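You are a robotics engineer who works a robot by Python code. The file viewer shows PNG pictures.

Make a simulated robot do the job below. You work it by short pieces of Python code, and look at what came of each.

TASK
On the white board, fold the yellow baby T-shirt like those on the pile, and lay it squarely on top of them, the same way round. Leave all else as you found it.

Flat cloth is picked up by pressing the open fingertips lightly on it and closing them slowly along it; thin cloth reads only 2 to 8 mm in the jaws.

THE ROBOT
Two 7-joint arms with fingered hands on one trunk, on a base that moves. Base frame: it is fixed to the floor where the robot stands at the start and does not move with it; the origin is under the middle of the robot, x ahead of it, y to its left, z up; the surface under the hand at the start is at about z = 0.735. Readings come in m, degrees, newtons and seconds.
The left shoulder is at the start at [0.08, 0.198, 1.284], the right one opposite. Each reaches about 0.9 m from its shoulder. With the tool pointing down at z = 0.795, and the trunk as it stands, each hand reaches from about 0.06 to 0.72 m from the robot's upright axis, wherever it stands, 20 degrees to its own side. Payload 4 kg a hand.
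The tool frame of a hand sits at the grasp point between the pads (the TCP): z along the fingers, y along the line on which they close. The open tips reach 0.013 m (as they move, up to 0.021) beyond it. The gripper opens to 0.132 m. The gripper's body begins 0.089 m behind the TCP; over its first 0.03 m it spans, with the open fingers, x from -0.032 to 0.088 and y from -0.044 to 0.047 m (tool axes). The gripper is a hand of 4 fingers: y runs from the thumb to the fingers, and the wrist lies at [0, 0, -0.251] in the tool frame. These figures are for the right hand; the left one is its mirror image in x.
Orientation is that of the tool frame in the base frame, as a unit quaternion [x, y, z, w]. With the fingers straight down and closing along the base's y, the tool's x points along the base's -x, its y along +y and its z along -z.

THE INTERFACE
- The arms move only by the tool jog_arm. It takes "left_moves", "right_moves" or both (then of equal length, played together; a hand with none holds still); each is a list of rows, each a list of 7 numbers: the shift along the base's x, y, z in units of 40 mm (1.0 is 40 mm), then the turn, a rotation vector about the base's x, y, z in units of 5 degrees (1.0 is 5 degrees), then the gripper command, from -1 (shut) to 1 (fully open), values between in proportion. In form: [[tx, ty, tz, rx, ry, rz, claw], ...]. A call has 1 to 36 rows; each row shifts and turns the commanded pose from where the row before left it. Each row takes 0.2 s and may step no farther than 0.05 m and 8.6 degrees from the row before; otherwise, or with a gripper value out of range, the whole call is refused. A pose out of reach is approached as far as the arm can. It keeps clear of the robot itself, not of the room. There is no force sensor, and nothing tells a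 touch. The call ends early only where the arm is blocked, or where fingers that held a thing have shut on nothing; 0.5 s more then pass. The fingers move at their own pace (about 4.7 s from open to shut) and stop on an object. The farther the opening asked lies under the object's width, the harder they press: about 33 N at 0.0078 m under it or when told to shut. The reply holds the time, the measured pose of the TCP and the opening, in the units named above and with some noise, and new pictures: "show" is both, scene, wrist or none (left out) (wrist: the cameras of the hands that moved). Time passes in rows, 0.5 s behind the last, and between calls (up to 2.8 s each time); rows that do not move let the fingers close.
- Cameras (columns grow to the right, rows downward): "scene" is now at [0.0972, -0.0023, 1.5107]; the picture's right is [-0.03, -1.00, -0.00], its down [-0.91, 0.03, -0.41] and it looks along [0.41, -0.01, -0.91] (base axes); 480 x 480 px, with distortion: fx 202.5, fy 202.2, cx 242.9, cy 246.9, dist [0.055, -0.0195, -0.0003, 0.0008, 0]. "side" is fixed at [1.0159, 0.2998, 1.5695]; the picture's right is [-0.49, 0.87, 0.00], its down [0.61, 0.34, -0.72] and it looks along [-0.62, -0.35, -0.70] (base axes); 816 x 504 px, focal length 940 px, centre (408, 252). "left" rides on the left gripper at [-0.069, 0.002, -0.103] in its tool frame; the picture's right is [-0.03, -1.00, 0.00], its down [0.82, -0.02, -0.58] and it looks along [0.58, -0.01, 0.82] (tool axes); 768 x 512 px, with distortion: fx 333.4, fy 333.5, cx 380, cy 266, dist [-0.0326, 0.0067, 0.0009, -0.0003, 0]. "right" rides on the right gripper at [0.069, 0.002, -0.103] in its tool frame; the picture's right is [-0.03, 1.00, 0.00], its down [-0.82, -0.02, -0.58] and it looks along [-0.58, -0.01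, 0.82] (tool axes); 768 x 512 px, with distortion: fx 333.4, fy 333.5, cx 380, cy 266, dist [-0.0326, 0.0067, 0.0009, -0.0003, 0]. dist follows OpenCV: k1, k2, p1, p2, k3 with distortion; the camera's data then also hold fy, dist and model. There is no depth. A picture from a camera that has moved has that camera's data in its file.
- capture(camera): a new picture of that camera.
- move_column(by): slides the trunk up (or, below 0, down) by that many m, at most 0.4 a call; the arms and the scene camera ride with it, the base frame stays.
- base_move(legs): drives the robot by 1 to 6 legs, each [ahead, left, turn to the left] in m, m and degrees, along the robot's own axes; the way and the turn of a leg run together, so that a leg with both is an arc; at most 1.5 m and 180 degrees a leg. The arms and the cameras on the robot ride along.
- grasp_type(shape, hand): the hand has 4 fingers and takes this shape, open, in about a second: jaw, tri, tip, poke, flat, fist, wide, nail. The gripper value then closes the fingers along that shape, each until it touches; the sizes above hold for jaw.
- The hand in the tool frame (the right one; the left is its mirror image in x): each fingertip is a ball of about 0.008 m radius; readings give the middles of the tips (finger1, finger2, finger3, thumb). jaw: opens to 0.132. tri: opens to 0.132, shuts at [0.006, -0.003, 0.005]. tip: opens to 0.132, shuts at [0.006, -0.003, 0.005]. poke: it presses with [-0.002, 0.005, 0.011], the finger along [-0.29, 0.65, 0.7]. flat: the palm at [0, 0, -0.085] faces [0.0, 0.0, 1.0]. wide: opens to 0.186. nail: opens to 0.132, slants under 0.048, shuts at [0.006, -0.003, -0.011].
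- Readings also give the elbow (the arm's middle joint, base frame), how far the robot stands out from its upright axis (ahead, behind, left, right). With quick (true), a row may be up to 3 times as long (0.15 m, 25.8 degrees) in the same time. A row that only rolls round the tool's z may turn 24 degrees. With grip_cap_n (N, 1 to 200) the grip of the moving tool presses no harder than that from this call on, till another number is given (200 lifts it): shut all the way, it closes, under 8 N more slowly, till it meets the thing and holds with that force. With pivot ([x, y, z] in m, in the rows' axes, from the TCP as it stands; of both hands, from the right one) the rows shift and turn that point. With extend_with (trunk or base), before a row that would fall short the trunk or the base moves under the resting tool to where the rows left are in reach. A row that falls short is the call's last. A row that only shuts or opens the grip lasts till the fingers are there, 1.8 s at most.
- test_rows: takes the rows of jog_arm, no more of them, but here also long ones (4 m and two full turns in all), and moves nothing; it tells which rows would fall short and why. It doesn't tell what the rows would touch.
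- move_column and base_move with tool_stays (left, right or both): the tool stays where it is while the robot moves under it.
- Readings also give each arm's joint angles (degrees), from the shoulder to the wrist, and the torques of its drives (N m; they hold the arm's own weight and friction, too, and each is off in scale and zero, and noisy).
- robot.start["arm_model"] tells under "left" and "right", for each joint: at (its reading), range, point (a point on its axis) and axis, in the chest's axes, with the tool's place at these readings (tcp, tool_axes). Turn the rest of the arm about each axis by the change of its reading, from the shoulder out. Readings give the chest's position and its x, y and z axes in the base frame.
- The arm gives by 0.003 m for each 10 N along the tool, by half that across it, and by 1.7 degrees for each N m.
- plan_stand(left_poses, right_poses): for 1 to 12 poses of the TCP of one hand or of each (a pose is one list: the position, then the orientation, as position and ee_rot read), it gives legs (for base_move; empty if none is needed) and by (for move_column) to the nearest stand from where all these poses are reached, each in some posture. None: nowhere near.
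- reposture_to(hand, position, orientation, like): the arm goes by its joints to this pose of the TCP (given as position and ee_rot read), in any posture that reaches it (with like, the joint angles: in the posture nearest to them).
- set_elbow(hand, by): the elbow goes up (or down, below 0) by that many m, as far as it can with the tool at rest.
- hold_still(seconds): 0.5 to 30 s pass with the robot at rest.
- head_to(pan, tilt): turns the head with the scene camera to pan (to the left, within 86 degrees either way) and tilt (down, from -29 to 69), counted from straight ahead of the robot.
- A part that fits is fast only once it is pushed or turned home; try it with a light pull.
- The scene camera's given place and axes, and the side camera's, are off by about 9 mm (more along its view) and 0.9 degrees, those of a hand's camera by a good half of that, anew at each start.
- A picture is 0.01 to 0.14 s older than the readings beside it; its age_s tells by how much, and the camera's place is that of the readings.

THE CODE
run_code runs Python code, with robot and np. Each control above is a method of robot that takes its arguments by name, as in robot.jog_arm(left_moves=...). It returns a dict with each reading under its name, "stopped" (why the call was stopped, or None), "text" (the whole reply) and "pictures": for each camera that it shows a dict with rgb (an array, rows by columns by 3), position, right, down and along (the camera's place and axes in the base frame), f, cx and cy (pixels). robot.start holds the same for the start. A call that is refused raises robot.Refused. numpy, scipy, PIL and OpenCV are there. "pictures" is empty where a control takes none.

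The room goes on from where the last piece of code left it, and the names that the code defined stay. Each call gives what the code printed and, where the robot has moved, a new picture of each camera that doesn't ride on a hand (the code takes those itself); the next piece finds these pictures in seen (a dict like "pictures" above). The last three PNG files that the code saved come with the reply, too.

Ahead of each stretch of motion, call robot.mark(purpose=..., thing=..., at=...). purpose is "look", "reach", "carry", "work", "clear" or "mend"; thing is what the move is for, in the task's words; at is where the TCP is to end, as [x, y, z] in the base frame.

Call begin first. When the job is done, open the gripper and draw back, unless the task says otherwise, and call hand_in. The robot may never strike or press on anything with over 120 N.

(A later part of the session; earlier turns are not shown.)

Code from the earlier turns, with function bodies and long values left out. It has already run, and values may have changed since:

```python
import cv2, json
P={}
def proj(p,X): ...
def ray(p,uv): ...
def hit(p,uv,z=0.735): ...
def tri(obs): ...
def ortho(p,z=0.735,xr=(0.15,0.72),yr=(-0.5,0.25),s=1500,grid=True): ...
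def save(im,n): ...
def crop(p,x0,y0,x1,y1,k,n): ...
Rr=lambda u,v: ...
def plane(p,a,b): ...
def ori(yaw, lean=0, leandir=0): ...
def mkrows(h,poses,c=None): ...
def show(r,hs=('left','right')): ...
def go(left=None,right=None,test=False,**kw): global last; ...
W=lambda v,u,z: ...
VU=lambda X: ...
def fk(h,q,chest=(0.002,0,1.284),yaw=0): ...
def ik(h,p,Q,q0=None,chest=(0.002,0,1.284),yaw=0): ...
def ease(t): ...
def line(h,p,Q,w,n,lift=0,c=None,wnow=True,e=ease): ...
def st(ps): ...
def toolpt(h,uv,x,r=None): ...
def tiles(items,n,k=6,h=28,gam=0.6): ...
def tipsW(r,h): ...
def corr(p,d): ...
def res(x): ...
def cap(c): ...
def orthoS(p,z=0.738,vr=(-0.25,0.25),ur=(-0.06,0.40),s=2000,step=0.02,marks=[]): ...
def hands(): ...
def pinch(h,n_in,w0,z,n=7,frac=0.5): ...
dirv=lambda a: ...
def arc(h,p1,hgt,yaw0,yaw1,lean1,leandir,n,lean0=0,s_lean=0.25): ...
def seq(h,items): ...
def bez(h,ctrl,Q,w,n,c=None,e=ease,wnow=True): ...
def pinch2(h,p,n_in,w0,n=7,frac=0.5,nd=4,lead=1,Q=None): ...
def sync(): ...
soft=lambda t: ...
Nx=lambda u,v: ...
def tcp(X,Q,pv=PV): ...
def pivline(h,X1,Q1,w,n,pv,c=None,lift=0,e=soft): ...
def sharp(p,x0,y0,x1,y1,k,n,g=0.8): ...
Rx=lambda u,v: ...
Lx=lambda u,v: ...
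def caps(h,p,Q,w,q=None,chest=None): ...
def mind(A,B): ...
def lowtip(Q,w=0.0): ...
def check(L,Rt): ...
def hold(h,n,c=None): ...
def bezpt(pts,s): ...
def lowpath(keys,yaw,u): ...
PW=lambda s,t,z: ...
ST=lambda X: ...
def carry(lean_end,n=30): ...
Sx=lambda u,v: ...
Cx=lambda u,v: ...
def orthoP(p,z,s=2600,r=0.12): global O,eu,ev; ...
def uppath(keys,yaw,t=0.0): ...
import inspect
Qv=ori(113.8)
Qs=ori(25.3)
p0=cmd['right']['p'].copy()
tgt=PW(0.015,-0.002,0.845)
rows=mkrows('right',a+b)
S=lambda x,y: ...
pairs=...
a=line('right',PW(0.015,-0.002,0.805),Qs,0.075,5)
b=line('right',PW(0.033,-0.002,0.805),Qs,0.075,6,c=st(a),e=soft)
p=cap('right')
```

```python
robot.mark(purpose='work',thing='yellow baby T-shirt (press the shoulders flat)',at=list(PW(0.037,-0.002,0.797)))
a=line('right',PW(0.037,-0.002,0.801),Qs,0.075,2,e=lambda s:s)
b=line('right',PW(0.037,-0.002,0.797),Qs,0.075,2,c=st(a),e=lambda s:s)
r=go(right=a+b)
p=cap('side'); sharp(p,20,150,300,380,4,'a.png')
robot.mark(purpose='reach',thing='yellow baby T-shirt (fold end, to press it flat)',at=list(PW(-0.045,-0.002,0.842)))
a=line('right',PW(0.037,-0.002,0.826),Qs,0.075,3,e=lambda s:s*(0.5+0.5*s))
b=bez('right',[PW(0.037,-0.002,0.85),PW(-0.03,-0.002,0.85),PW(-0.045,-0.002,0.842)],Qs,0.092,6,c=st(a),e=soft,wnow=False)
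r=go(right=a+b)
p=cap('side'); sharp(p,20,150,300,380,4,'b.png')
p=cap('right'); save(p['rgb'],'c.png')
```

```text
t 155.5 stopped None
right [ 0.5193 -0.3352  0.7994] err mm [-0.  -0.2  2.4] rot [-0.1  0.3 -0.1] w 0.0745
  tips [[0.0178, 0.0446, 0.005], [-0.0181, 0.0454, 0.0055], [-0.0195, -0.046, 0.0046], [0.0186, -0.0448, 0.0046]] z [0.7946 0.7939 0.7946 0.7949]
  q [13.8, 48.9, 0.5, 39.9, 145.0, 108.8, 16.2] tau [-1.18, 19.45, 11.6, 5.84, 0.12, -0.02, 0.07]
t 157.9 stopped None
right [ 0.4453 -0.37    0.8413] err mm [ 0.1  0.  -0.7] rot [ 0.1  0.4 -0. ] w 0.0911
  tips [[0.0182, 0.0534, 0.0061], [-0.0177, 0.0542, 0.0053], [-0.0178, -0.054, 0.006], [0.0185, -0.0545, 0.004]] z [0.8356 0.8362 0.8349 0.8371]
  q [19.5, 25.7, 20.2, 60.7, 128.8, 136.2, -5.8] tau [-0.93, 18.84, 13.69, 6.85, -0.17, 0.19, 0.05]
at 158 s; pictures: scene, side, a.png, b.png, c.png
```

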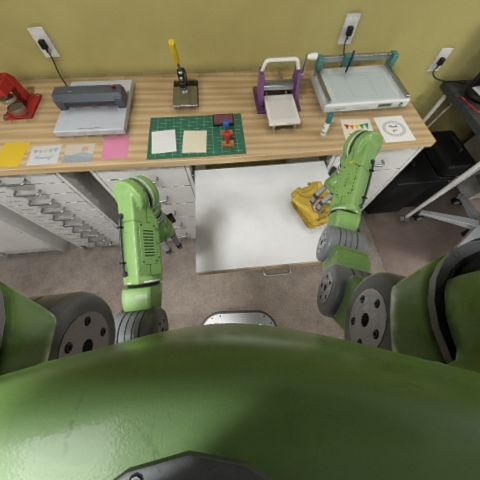

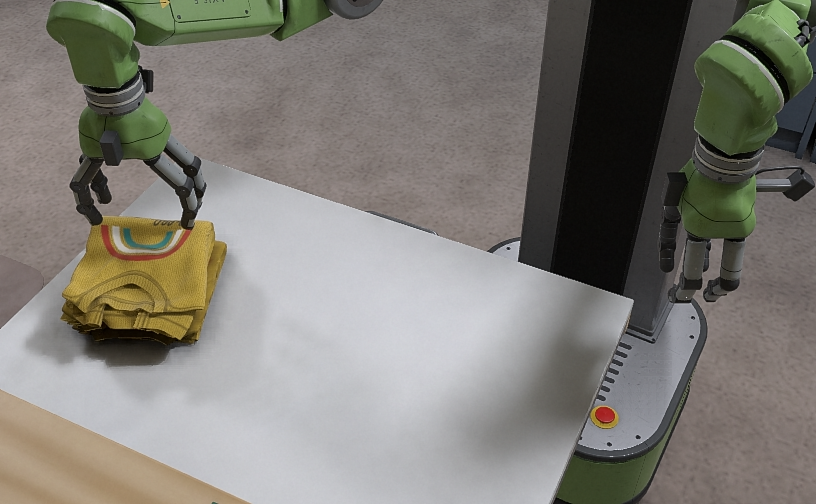

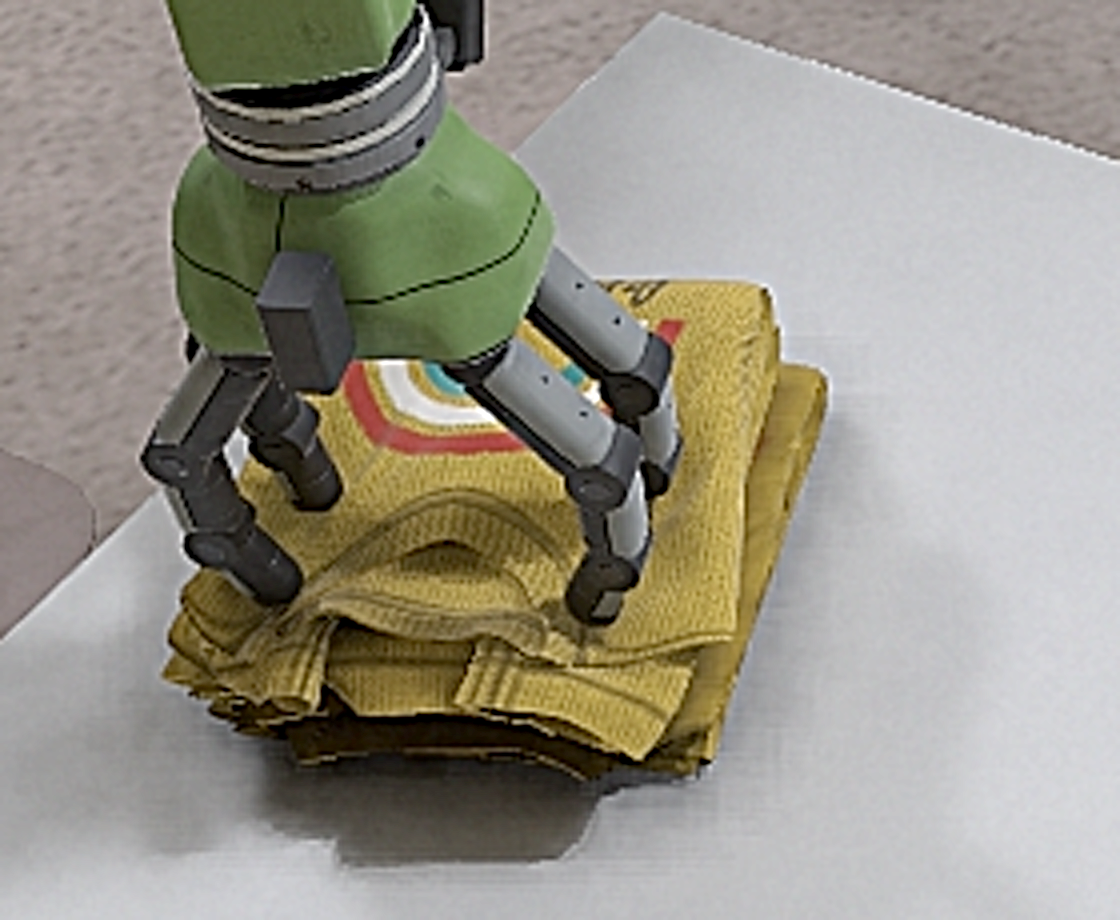

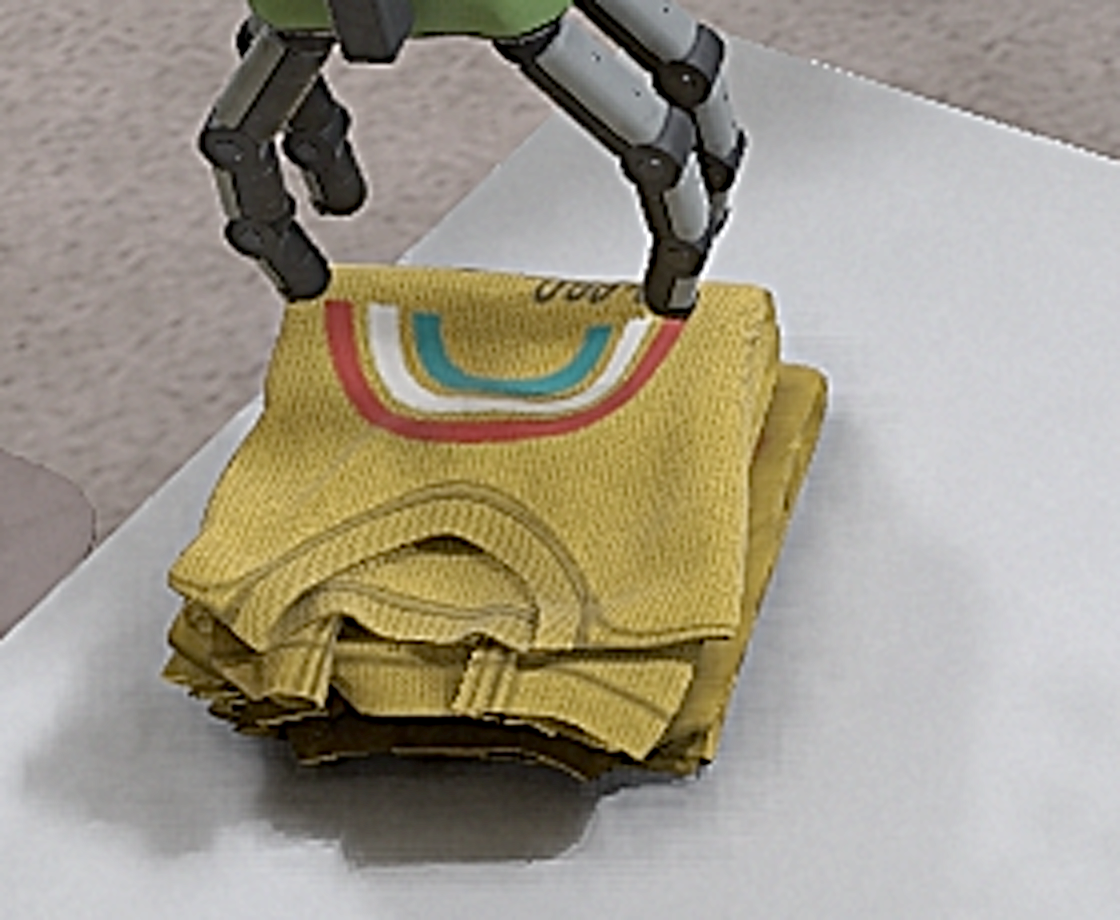

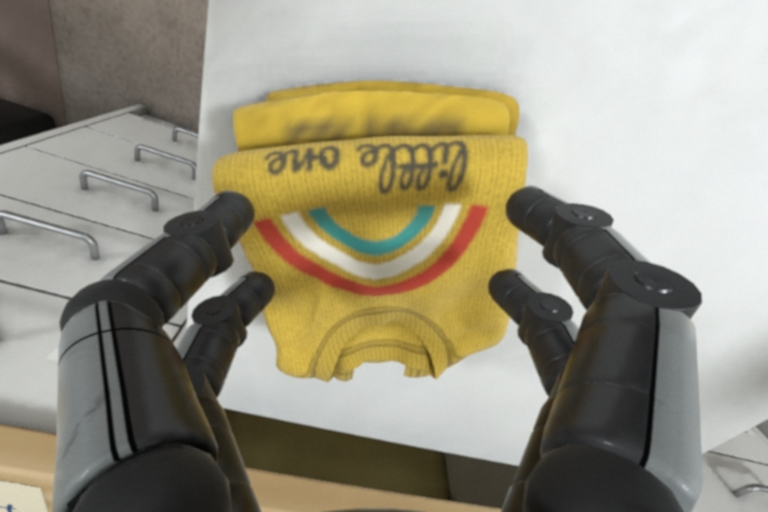

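```python
sharp(P['right'],200,60,560,400,3,'c.png')
pairs={'red -t':((338,302),(262,221)),'red +t':((672,322),(479,207)),'teal -t':((427,315),(316,210)),'teal+t':((602,328),(427,207)),'collar outer':((457,484),(378,308)),
'e of little':((545,295),(385,191)),'red apex':((490,440),(377,295))}
for k,(s_,w_) in pairs.items():
    X,e=tri([(P['side'],S(*s_)),(P['right'],w_)]); print(k,np.round(ST(X)*1000),round(X[2],4),e)
# crest: silhouettes
for z in (0.80,0.805,0.81,0.815,0.82):
    print(z,[np.round(ST(hit(P['side'],S(*u),z))*1000) for u in ((350,265),(540,278),(760,284))],[np.round(ST(hit(P['right'],u,z))*1000) for u in ((230,153),(370,139),(515,138))])
print([np.round(ST(hit(P['right'],u,0.765))*1000) for u in ((240,108),(370,90),(500,98))])
p=cap('scene'); sharp(p,280,165,360,245,12,'b.png')
```

```text
red -t [-44. -57.] 0.8069 [array([0., 0.]), array([-0.1,  0. ])]
red +t [-48.  43.] 0.8031 [array([ 0.8, -0.2]), array([-1.9,  0.7])]
teal -t [-46. -32.] 0.8012 [array([-0.1, -0. ]), array([ 0.3, -0.1])]
teal+t [-47.  21.] 0.7995 [array([-0.2,  0. ]), array([ 0.4, -0.2])]
collar outer [19. -4.] 0.7981 [array([0.3, 0. ]), array([-0.6,  0.2])]
e of little [-56.   1.] 0.8025 [array([-0.5,  0. ]), array([ 1.1, -0.4])]
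red apex [ 5. -1.] 0.8018 [array([-2.6, -0.1]), array([ 5. , -1.7])]
0.8 [array([-68., -62.]), array([-66.,  -3.]), array([-69.,  64.])] [array([-74., -66.]), array([-78.,  -6.]), array([-78.,  56.])]
0.805 [array([-62., -59.]), array([-61.,  -1.]), array([-64.,  66.])] [array([-75., -64.]), array([-80.,  -5.]), array([-80.,  54.])]
0.81 [array([-57., -56.]), array([-56.,   2.]), array([-58.,  68.])] [array([-77., -62.]), array([-81.,  -5.]), array([-81.,  52.])]
0.815 [array([-52., -54.]), array([-50.,   4.]), array([-53.,  70.])] [array([-78., -60.]), array([-82.,  -5.]), array([-82.,  50.])]
0.82 [array([-46., -51.]), array([-45.,   6.]), array([-48.,  72.])] [array([-79., -57.]), array([-84.,  -5.]), array([-83.,  48.])]
[array([-86., -71.]), array([-93.,  -6.]), array([-88.,  58.])]
at 158 s; pictures: c.png, b.png
```

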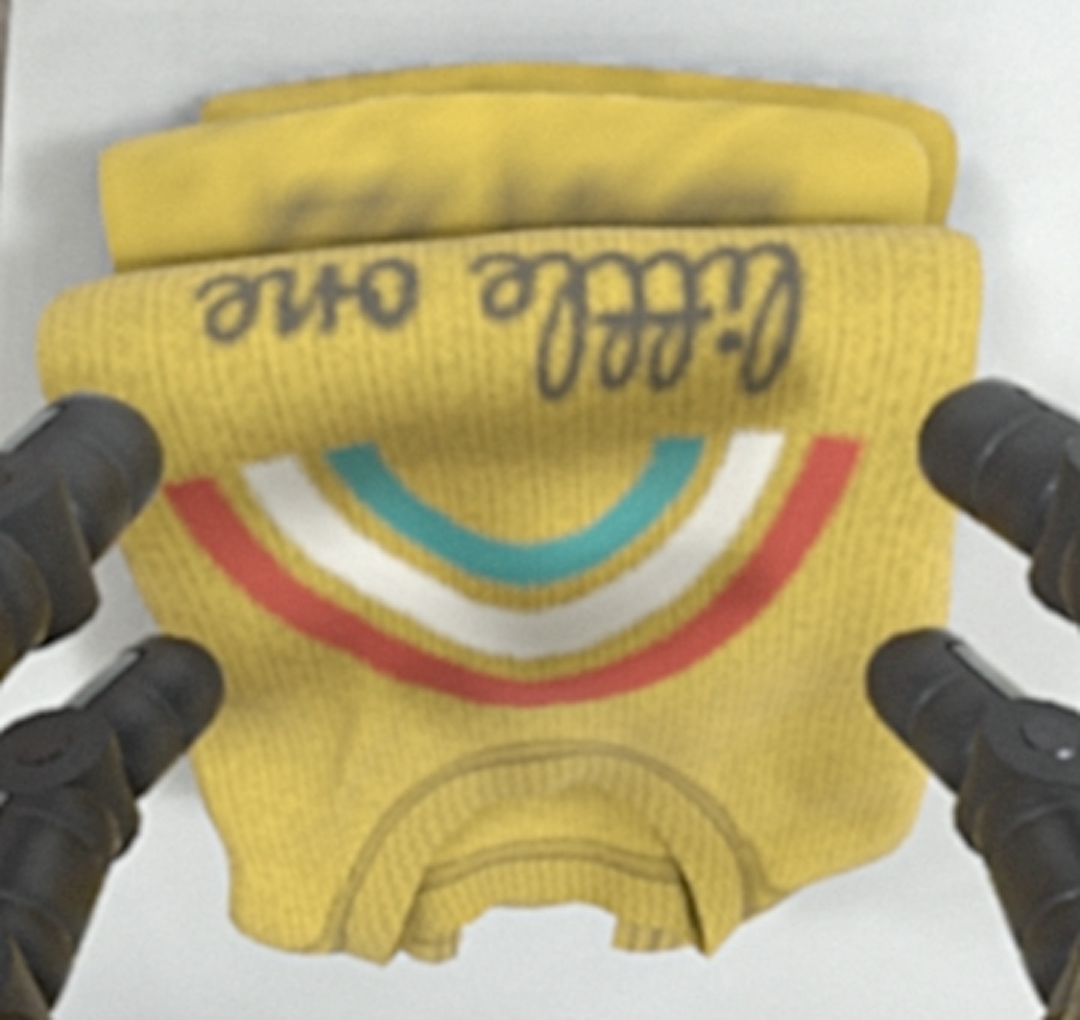

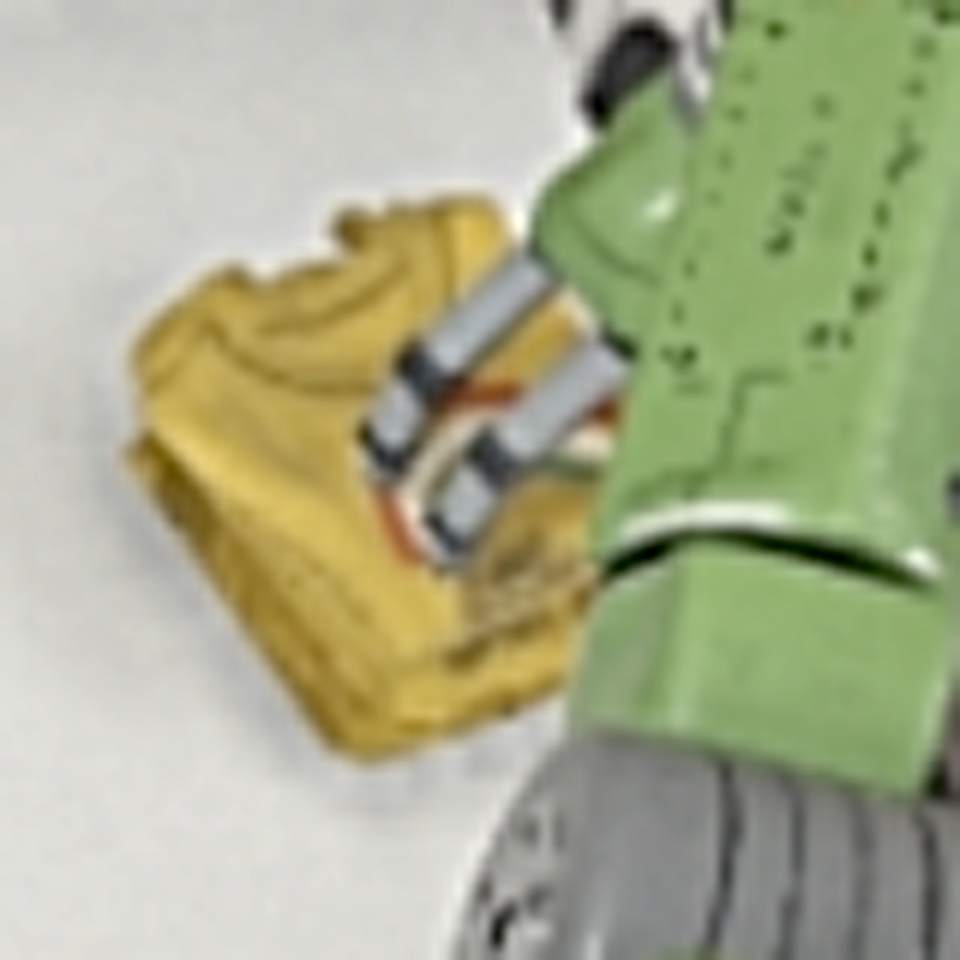

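```python
robot.mark(purpose='work',thing='yellow baby T-shirt (press the fold flat)',at=list(PW(-0.046,-0.003,0.797)))
a=line('right',PW(-0.046,-0.003,0.797),Qs,0.092,7)
r=go(right=a)
p=cap('side'); sharp(p,20,150,300,380,4,'a.png')
p=cap('right'); save(p['rgb'],'c.png')
```

```text
t 159.6 stopped None
right [ 0.4452 -0.3711  0.7992] err mm [0.5 0.3 2.2] rot [ 0.2  0.3 -0.1] w 0.0921
  tips [[0.0172, 0.0549, 0.0049], [-0.0177, 0.0542, 0.0053], [-0.0179, -0.0541, 0.005], [0.0185, -0.0545, 0.004]] z [0.7946 0.7941 0.7939 0.795 ]
  q [19.6, 27.5, 13.9, 58.9, 136.0, 125.4, 1.2] tau [-0.91, 16.27, 11.48, 5.9, -0.03, -0.09, 0.03]
at 160 s; pictures: scene, side, a.png, c.png
```

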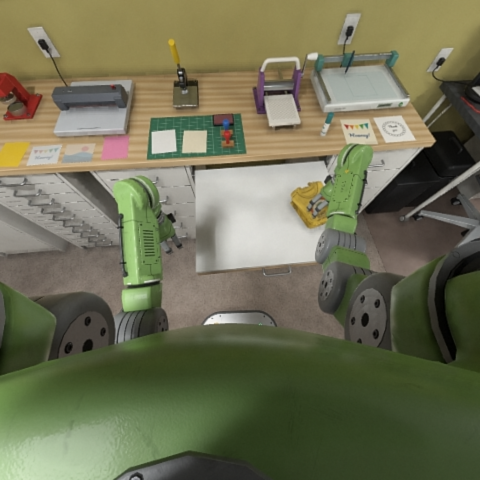

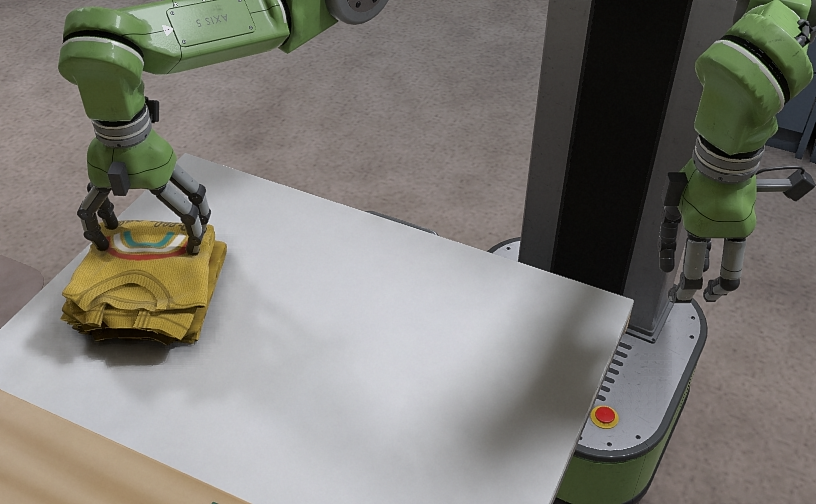

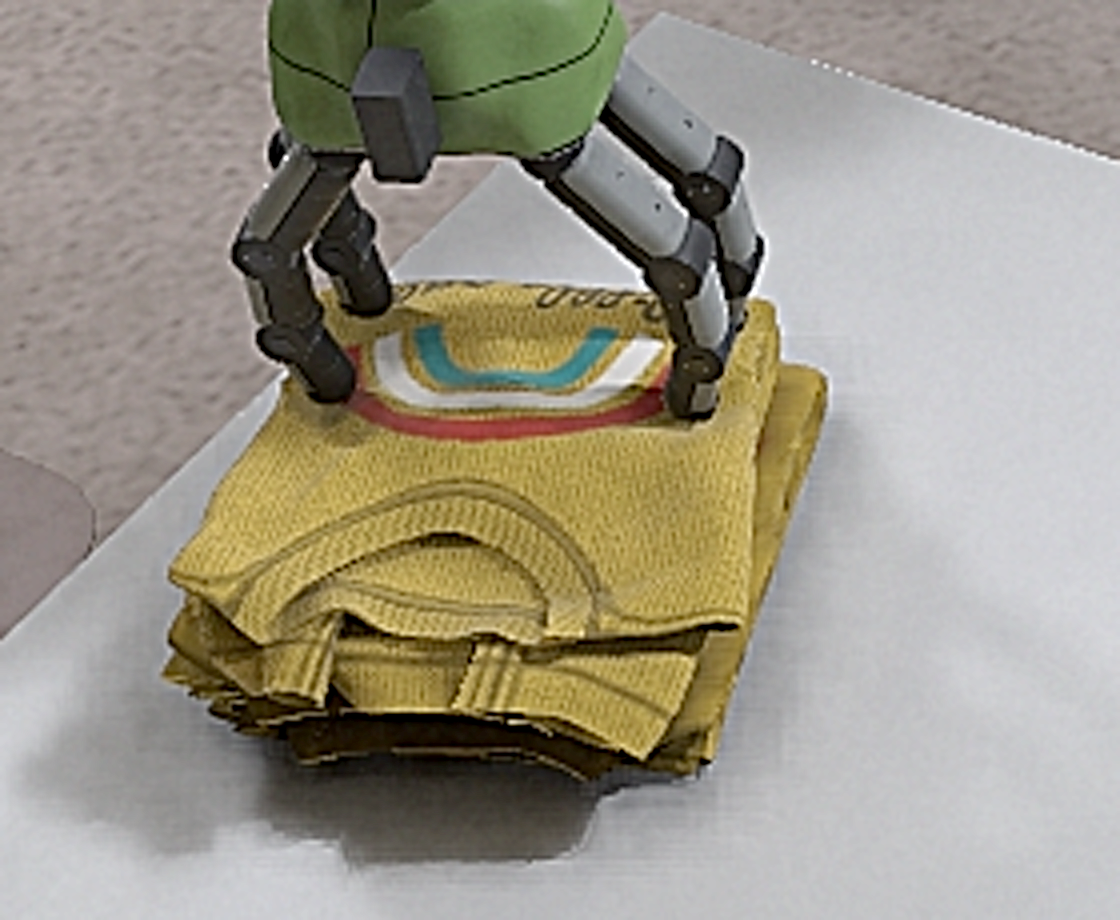

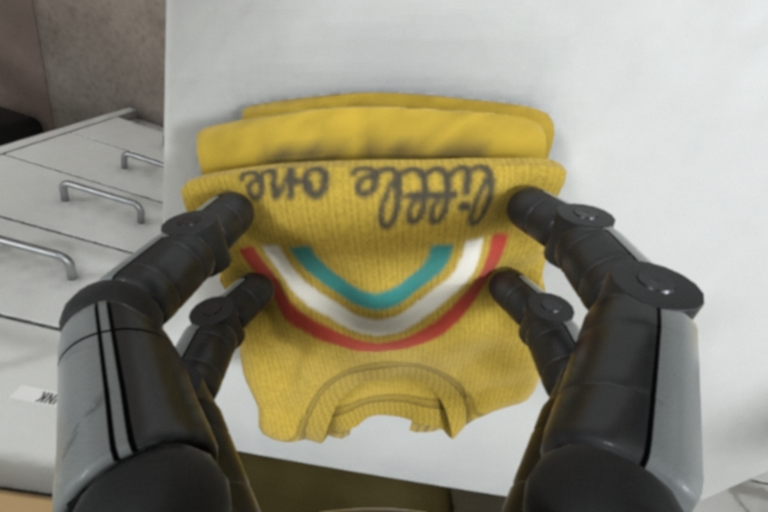

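```python
robot.mark(purpose='work',thing='yellow baby T-shirt (press the middle of the fold flat)',at=list(PW(-0.048,-0.003,0.798)))
a=line('right',PW(-0.046,-0.003,0.826),Qs,0.092,3)
b=line('right',PW(-0.048,-0.003,0.826),Qs,0.026,11,c=st(a),lift=0.006)
r=go(right=a+b)
p=cap('side'); sharp(p,20,150,300,380,4,'b.png')
if r['right_gripper_width']<0.036:
    r=go(right=line('right',PW(-0.048,-0.003,0.798),Qs,0.026,5))
p=cap('side'); sharp(p,20,150,300,380,4,'a.png')
p=cap('right'); save(p['rgb'],'c.png')
```

```text
t 164.2 stopped None
right [ 0.4431 -0.372   0.8263] err mm [0.2 0.2 0.3] rot [ 0.1  0.4 -0. ] w 0.0258
  tips [[0.0183, 0.0211, 0.0053], [-0.0179, 0.0213, 0.0045], [-0.0177, -0.0217, 0.0051], [0.018, -0.0211, 0.0048]] z [0.8212 0.8218 0.821  0.8215]
  q [19.7, 25.7, 18.3, 60.6, 131.2, 132.7, -3.7] tau [-0.62, 17.45, 13.3, 7.36, -0.04, -0.02, 0.11]
t 165.5 stopped None
right [ 0.4434 -0.3722  0.7993] err mm [0.5 0.  1.3] rot [ 0.1  0.4 -0. ] w 0.0258
  tips [[0.0183, 0.0211, 0.0053], [-0.0179, 0.0213, 0.0045], [-0.0177, -0.0217, 0.0051], [0.018, -0.0211, 0.0048]] z [0.7942 0.7948 0.794  0.7945]
  q [19.8, 26.9, 14.3, 59.3, 135.7, 125.7, 0.8] tau [-0.28, 17.06, 12.2, 6.22, -0.16, -0.15, 0.09]
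at 165 s; pictures: scene, side, b.png, a.png, c.png
```

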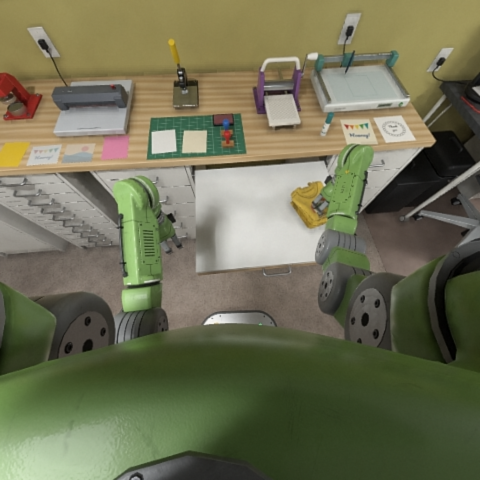

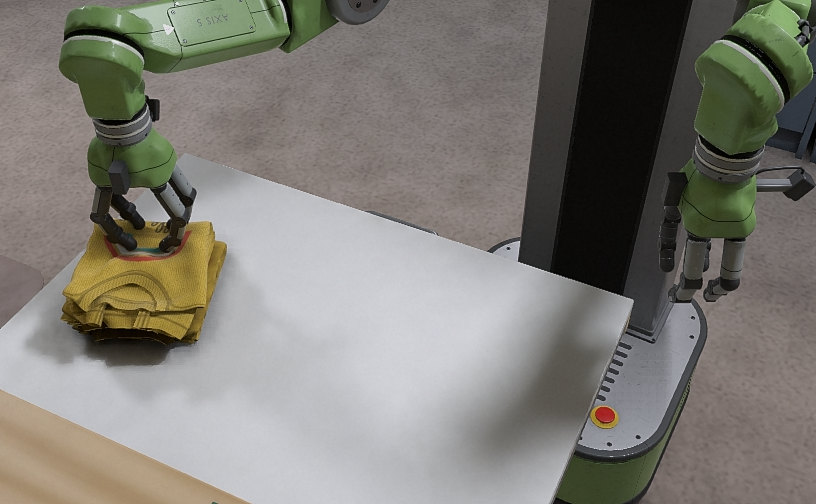

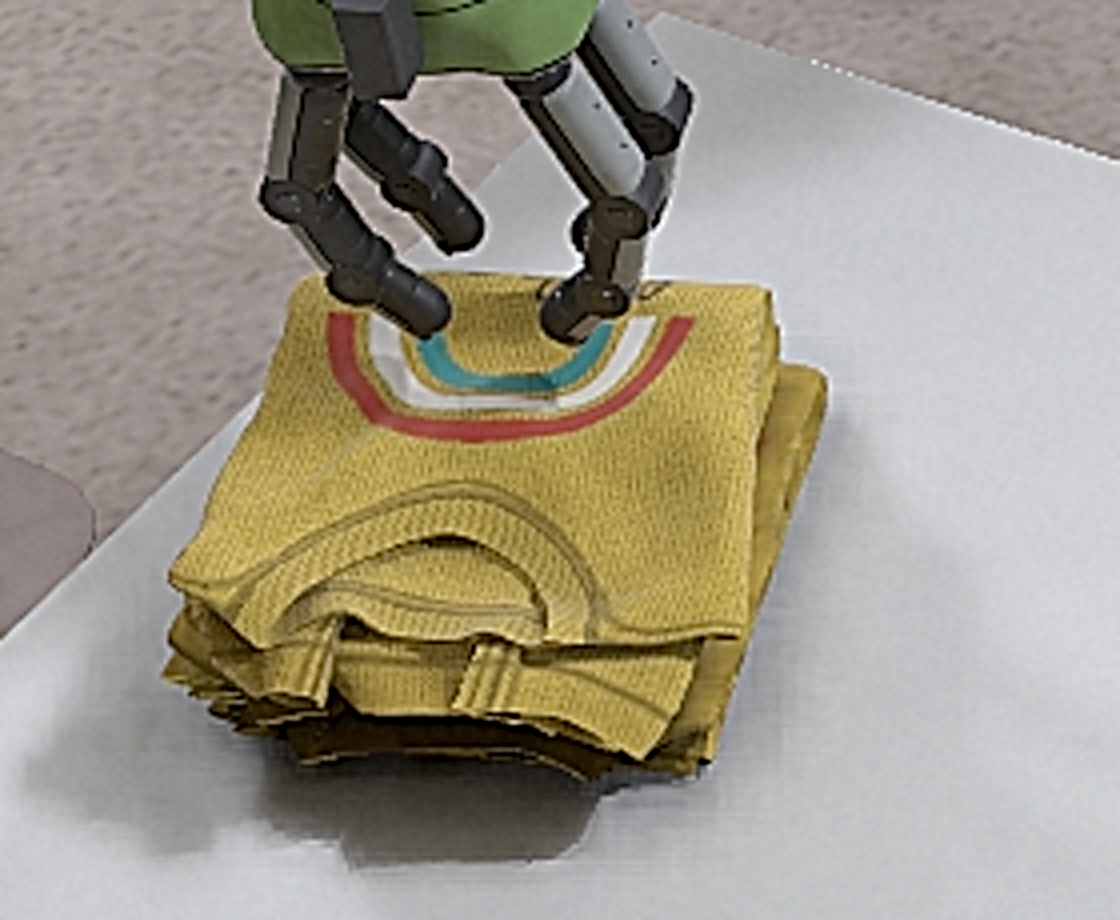

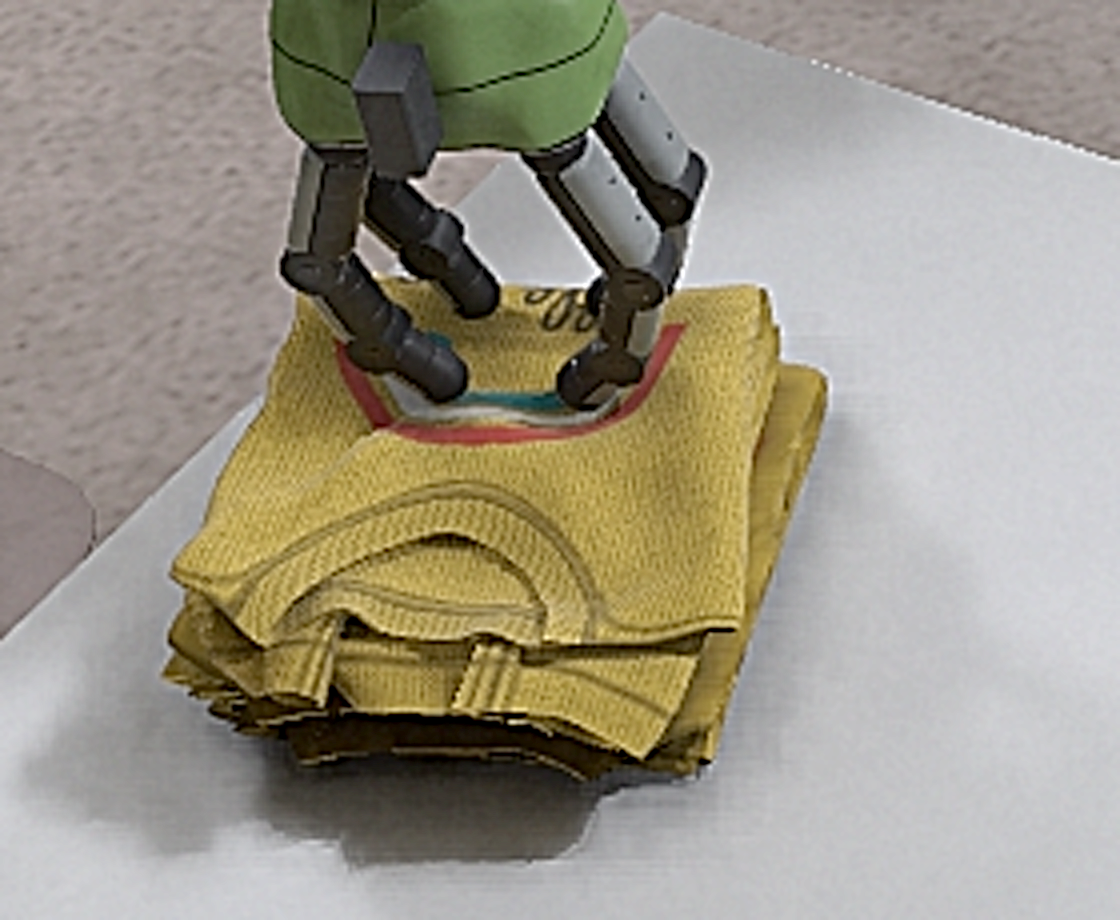

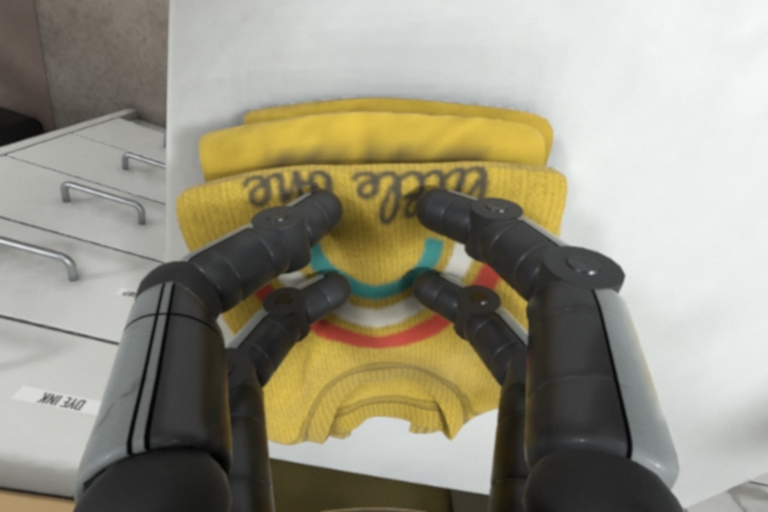

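```python
tgt=PW(-0.07,-0.003,0.90)
robot.mark(purpose='clear',thing='yellow baby T-shirt',at=list(tgt))
a=line('right',PW(-0.048,-0.003,0.822),Qs,0.026,3,e=lambda s:s*(0.5+0.5*s))
b=bez('right',[PW(-0.048,-0.003,0.87),tgt],Qs,0.08,7,c=st(a),e=soft)
r=go(right=a+b)
p=cap('side'); sharp(p,20,150,300,380,4,'a.png')
p=cap('right'); sharp(p,220,150,540,430,3,'c.png')
p=cap('scene'); sharp(p,280,165,360,245,12,'b.png')
```

```text
t 167.9 stopped None
right [ 0.4229 -0.3816  0.8995] err mm [-0.1  0.  -0.5] rot [ 0.1  0.2 -0. ] w 0.0799
  tips [[0.0189, 0.0479, 0.0043], [-0.0176, 0.0474, 0.0057], [-0.0177, -0.0478, 0.0046], [0.0174, -0.0482, 0.0056]] z [0.8954 0.8939 0.8947 0.8938]
  q [21.6, 18.7, 36.1, 60.0, 115.0, 153.8, -21.7] tau [-0.37, 16.96, 14.08, 6.54, -0.16, 0.17, -0.02]
at 168 s; pictures: scene, side, a.png, c.png, b.png
```

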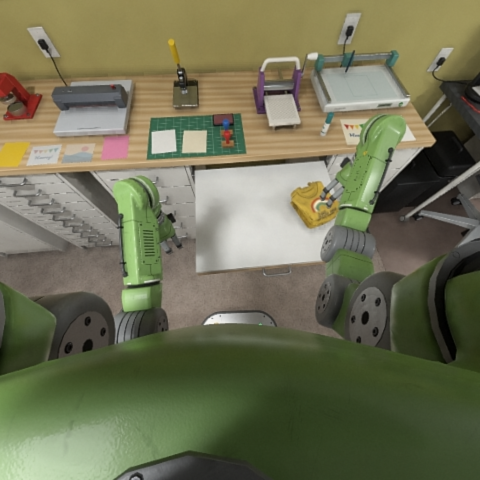

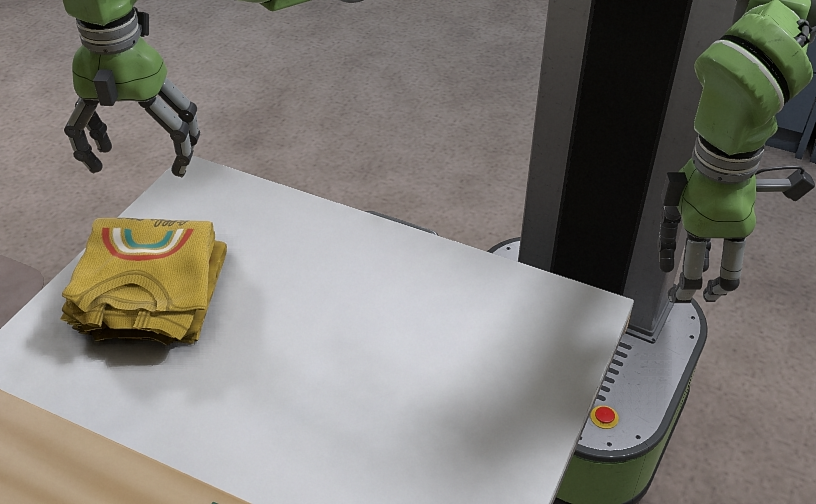

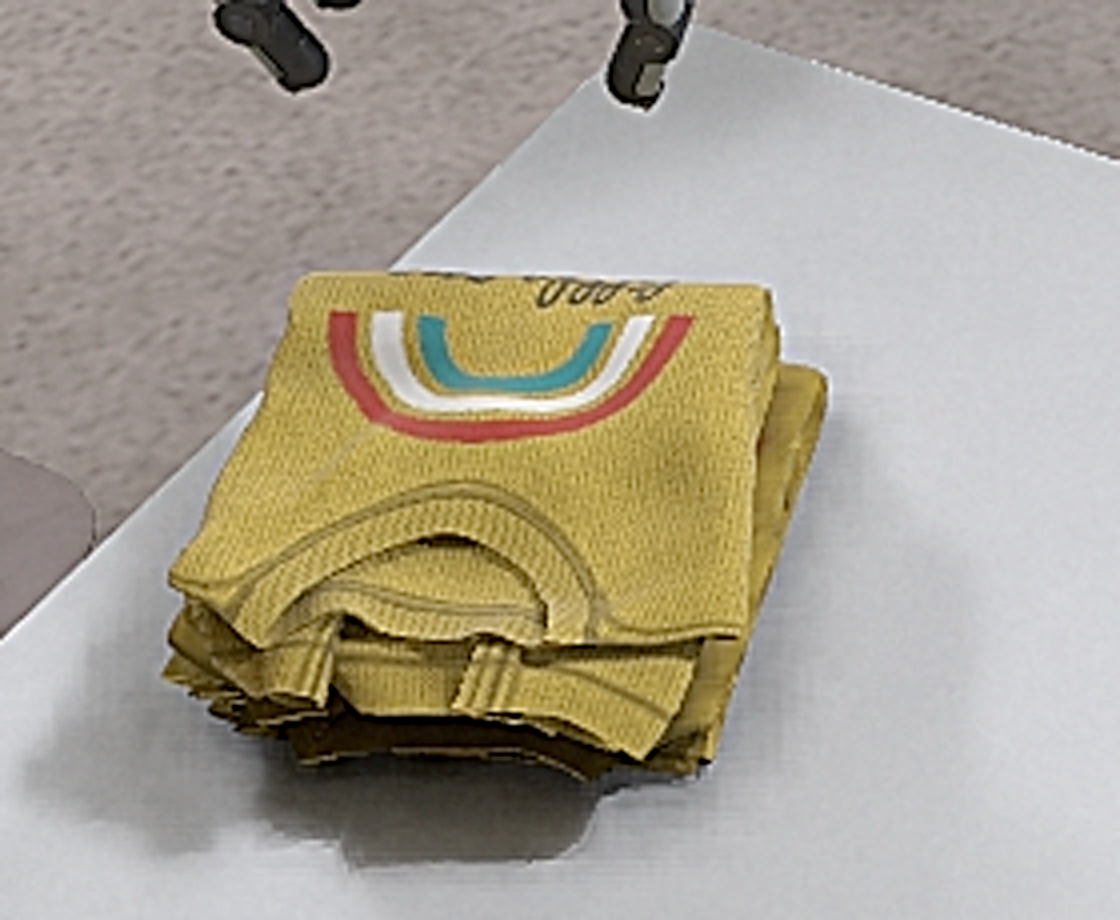

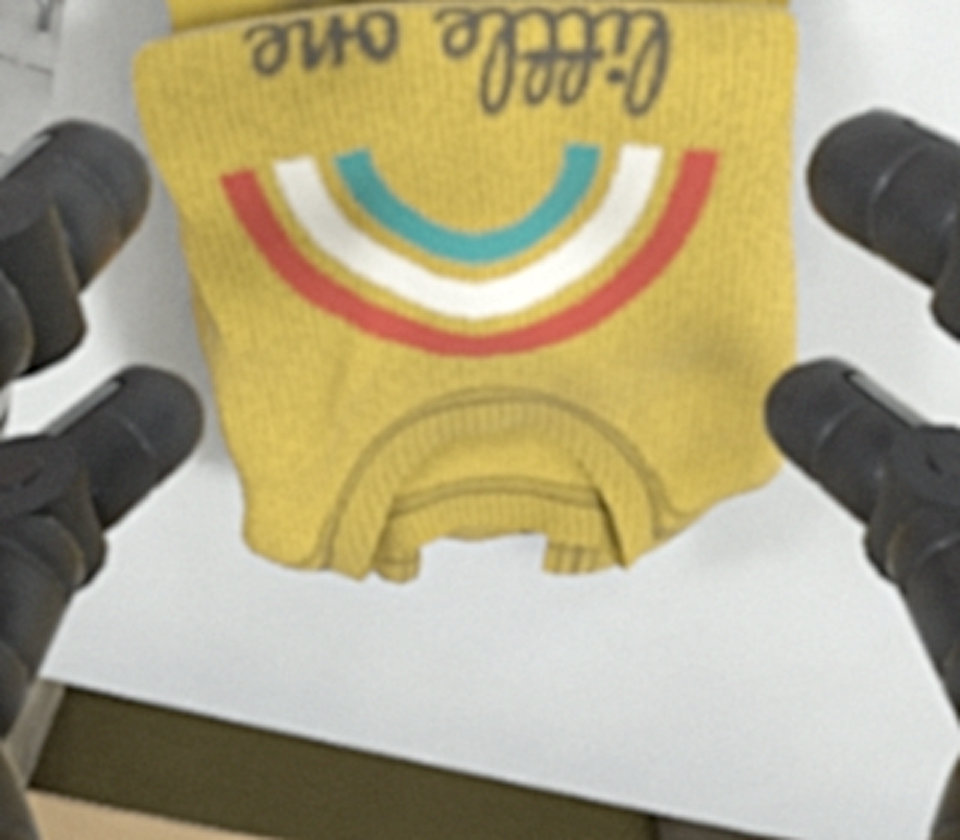

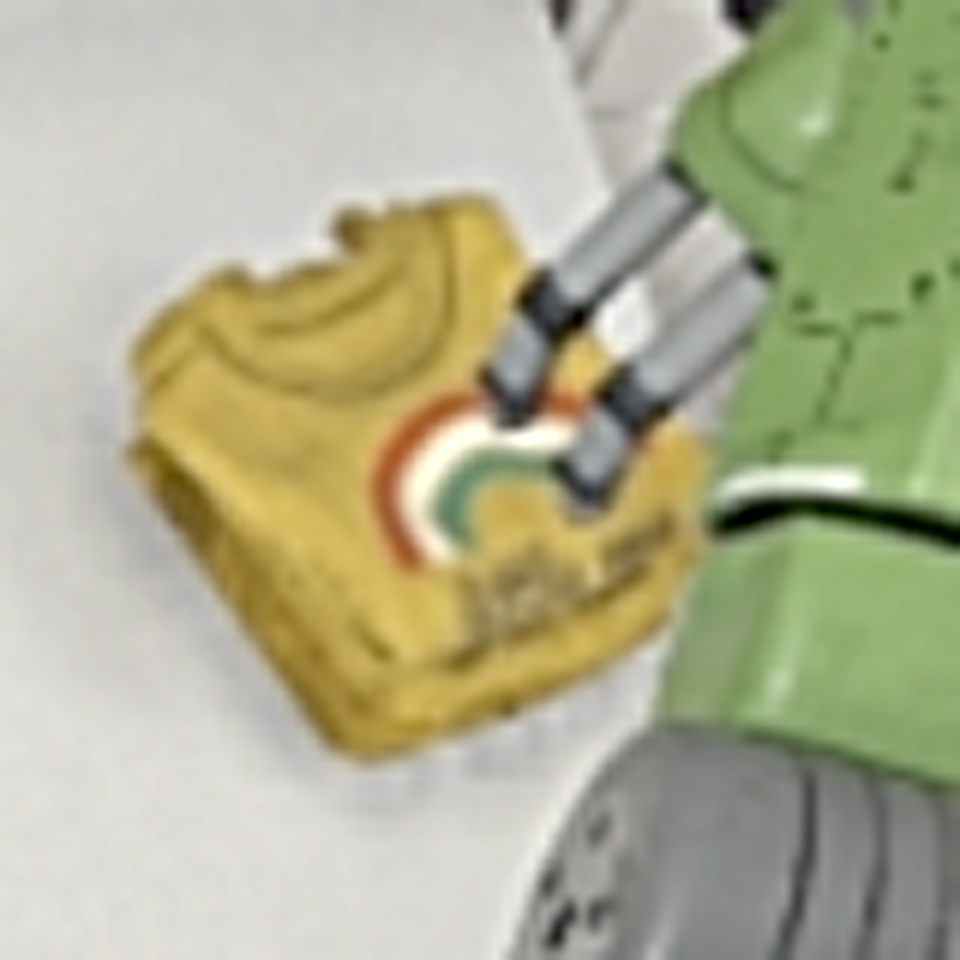

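```python
Wc=lambda x,y:(220+x/3-0.333,150+y/3-0.333)
pairs={'red -t':((342,313),(235,174)),'red +t':((682,318),(703,153)),'collar outer':((462,483),(500,388)),'neck -t':((252,647),(362,578)),'neck +t':((550,643),(630,565)),
'shoulder -t':((168,578),(245,545)),'shoulder +t':((740,632),(780,470)),'hem in +t':((455,710),(545,570)),'hem in -t':((320,705),(415,578))}
for k,(s_,w_) in pairs.items():
    X,e=tri([(P['side'],S(*s_)),(P['right'],Wc(*w_))]); print(k,np.round(ST(X)*1000),round(X[2],4),e)
print('fold corners',[np.round(ST(hit(P['right'],Wc(*u),0.795))*1000) for u in ((135,50),(450,5),(795,15))])
a0=robot.start['pictures']['side']['rgb']; a1=P['side']['rgb']
im=np.hstack([cv2.resize(x[190:370,40:250],None,fx=3.5,fy=3.5,interpolation=cv2.INTER_CUBIC) for x in (a0,a1)]); save((255*(im/255.)**0.8).astype(np.uint8),'a.png')
save(orthoP(P['right'],0.798),'b.png'); save(P['right']['rgb'],'c.png')
```

```text
red -t [-46. -58.] 0.801 [array([-0.1, -0. ]), array([ 0.1, -0. ])]
red +t [-50.  45.] 0.8024 [array([ 0., -0.]), array([-0.,  0.])]
collar outer [18. -1.] 0.7978 [array([ 1.9, -0. ]), array([-2.6,  0.9])]
neck -t [ 87. -41.] 0.8001 [array([0.7, 0.1]), array([-0.8,  0.3])]
neck +t [80. 39.] 0.8014 [array([-0.3,  0. ]), array([ 0.4, -0.1])]
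shoulder -t [ 67. -72.] 0.8046 [array([-0.3, -0.1]), array([ 0.3, -0.1])]
shoulder +t [58. 84.] 0.7851 [array([-0.7,  0.2]), array([ 0.9, -0.3])]
hem in +t [96. 15.] 0.7891 [array([-0.,  0.]), array([ 0., -0.])]
hem in -t [ 97. -24.] 0.7898 [array([-1.7, -0.2]), array([ 1.8, -0.7])]
fold corners [array([-72., -76.]), array([-80.,  -9.]), array([-77.,  62.])]
at 168 s; pictures: a.png, b.png, c.png
```

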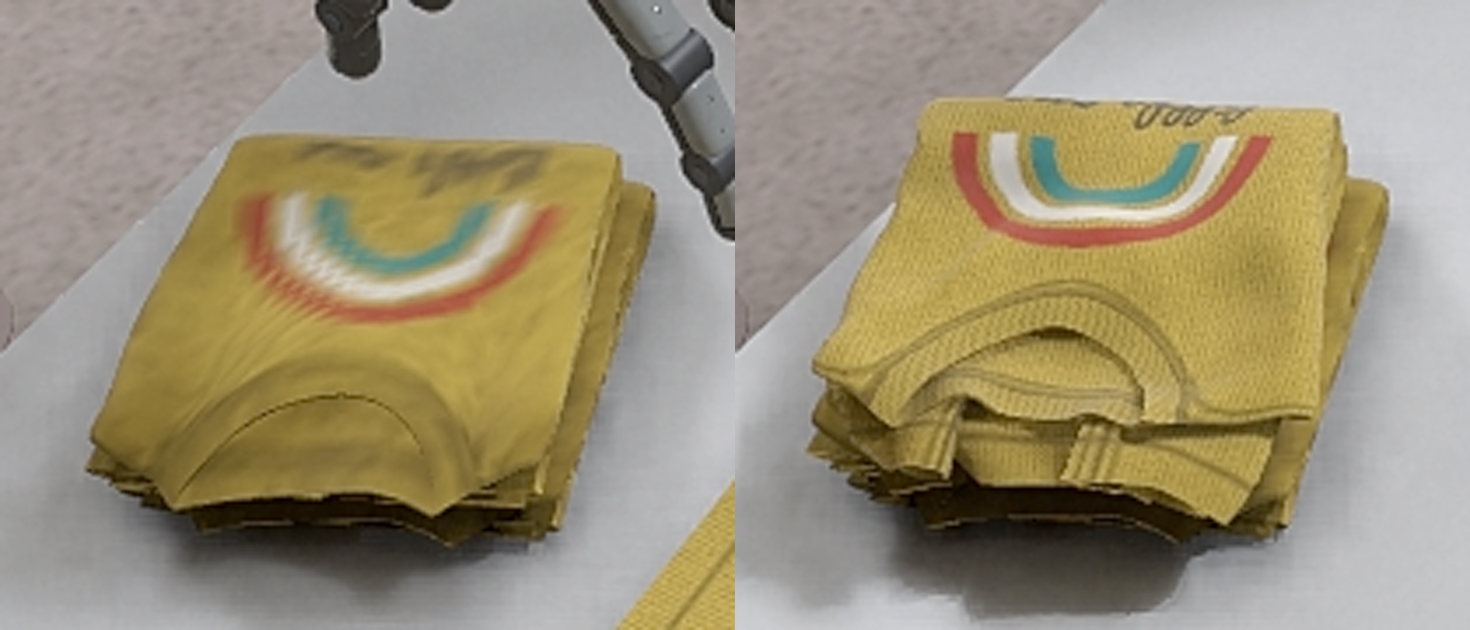

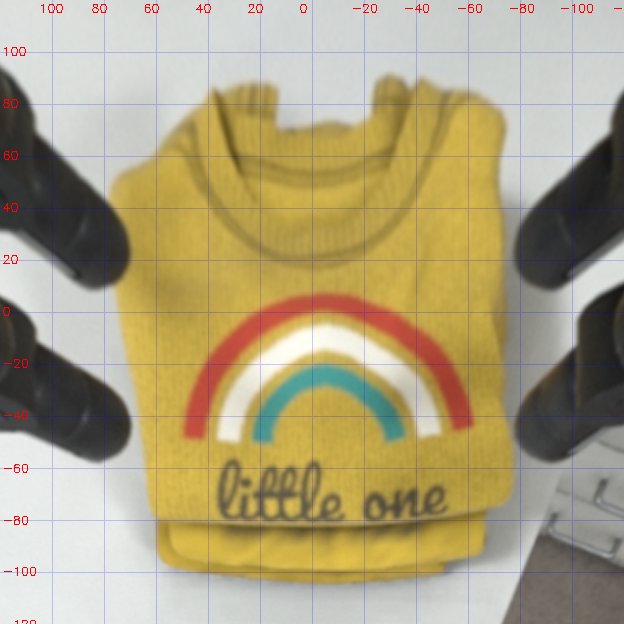

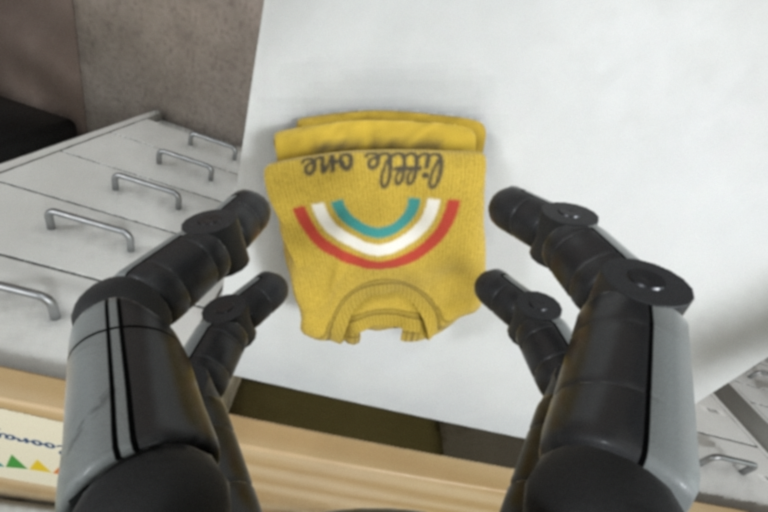

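```python
C=lambda x,y:(40+x/3.5-0.36,190+y/3.5-0.36)
for k,u in {'red -t':(255,198),'red +t':(552,207),'red apex':(385,322),'collar outer':(335,352),'neck -t':(180,510),'neck +t':(440,513),'sh -t':(92,437),'sh +t':(545,462),'fold -t':(235,138),'fold +t':(618,150)}.items():
    print(k,[np.round(ST(hit(P['side'],C(*u),z))*1000) for z in (0.768,0.774)])
# anything else changed in the room?
s0=robot.start['pictures']['scene']['rgb']; s1=P['scene']['rgb']
save(np.hstack([cv2.resize(x[0:330],None,fx=1.7,fy=1.7,interpolation=cv2.INTER_CUBIC) for x in (s0,s1)]),'b.png')
```

```text
red -t [array([-48., -56.]), array([-42., -53.])]
red +t [array([-52.,  48.]), array([-46.,  50.])]
red apex [array([7., 5.]), array([13.,  7.])]
collar outer [array([22., -8.]), array([28., -5.])]
neck -t [array([ 94., -38.]), array([ 99., -35.])]
neck +t [array([89., 45.]), array([94., 47.])]
sh -t [array([ 65., -76.]), array([ 70., -73.])]
sh +t [array([65., 73.]), array([70., 75.])]
fold -t [array([-78., -73.]), array([-71., -69.])]
fold +t [array([-82.,  65.]), array([-76.,  67.])]
at 168 s; pictures: b.png
```

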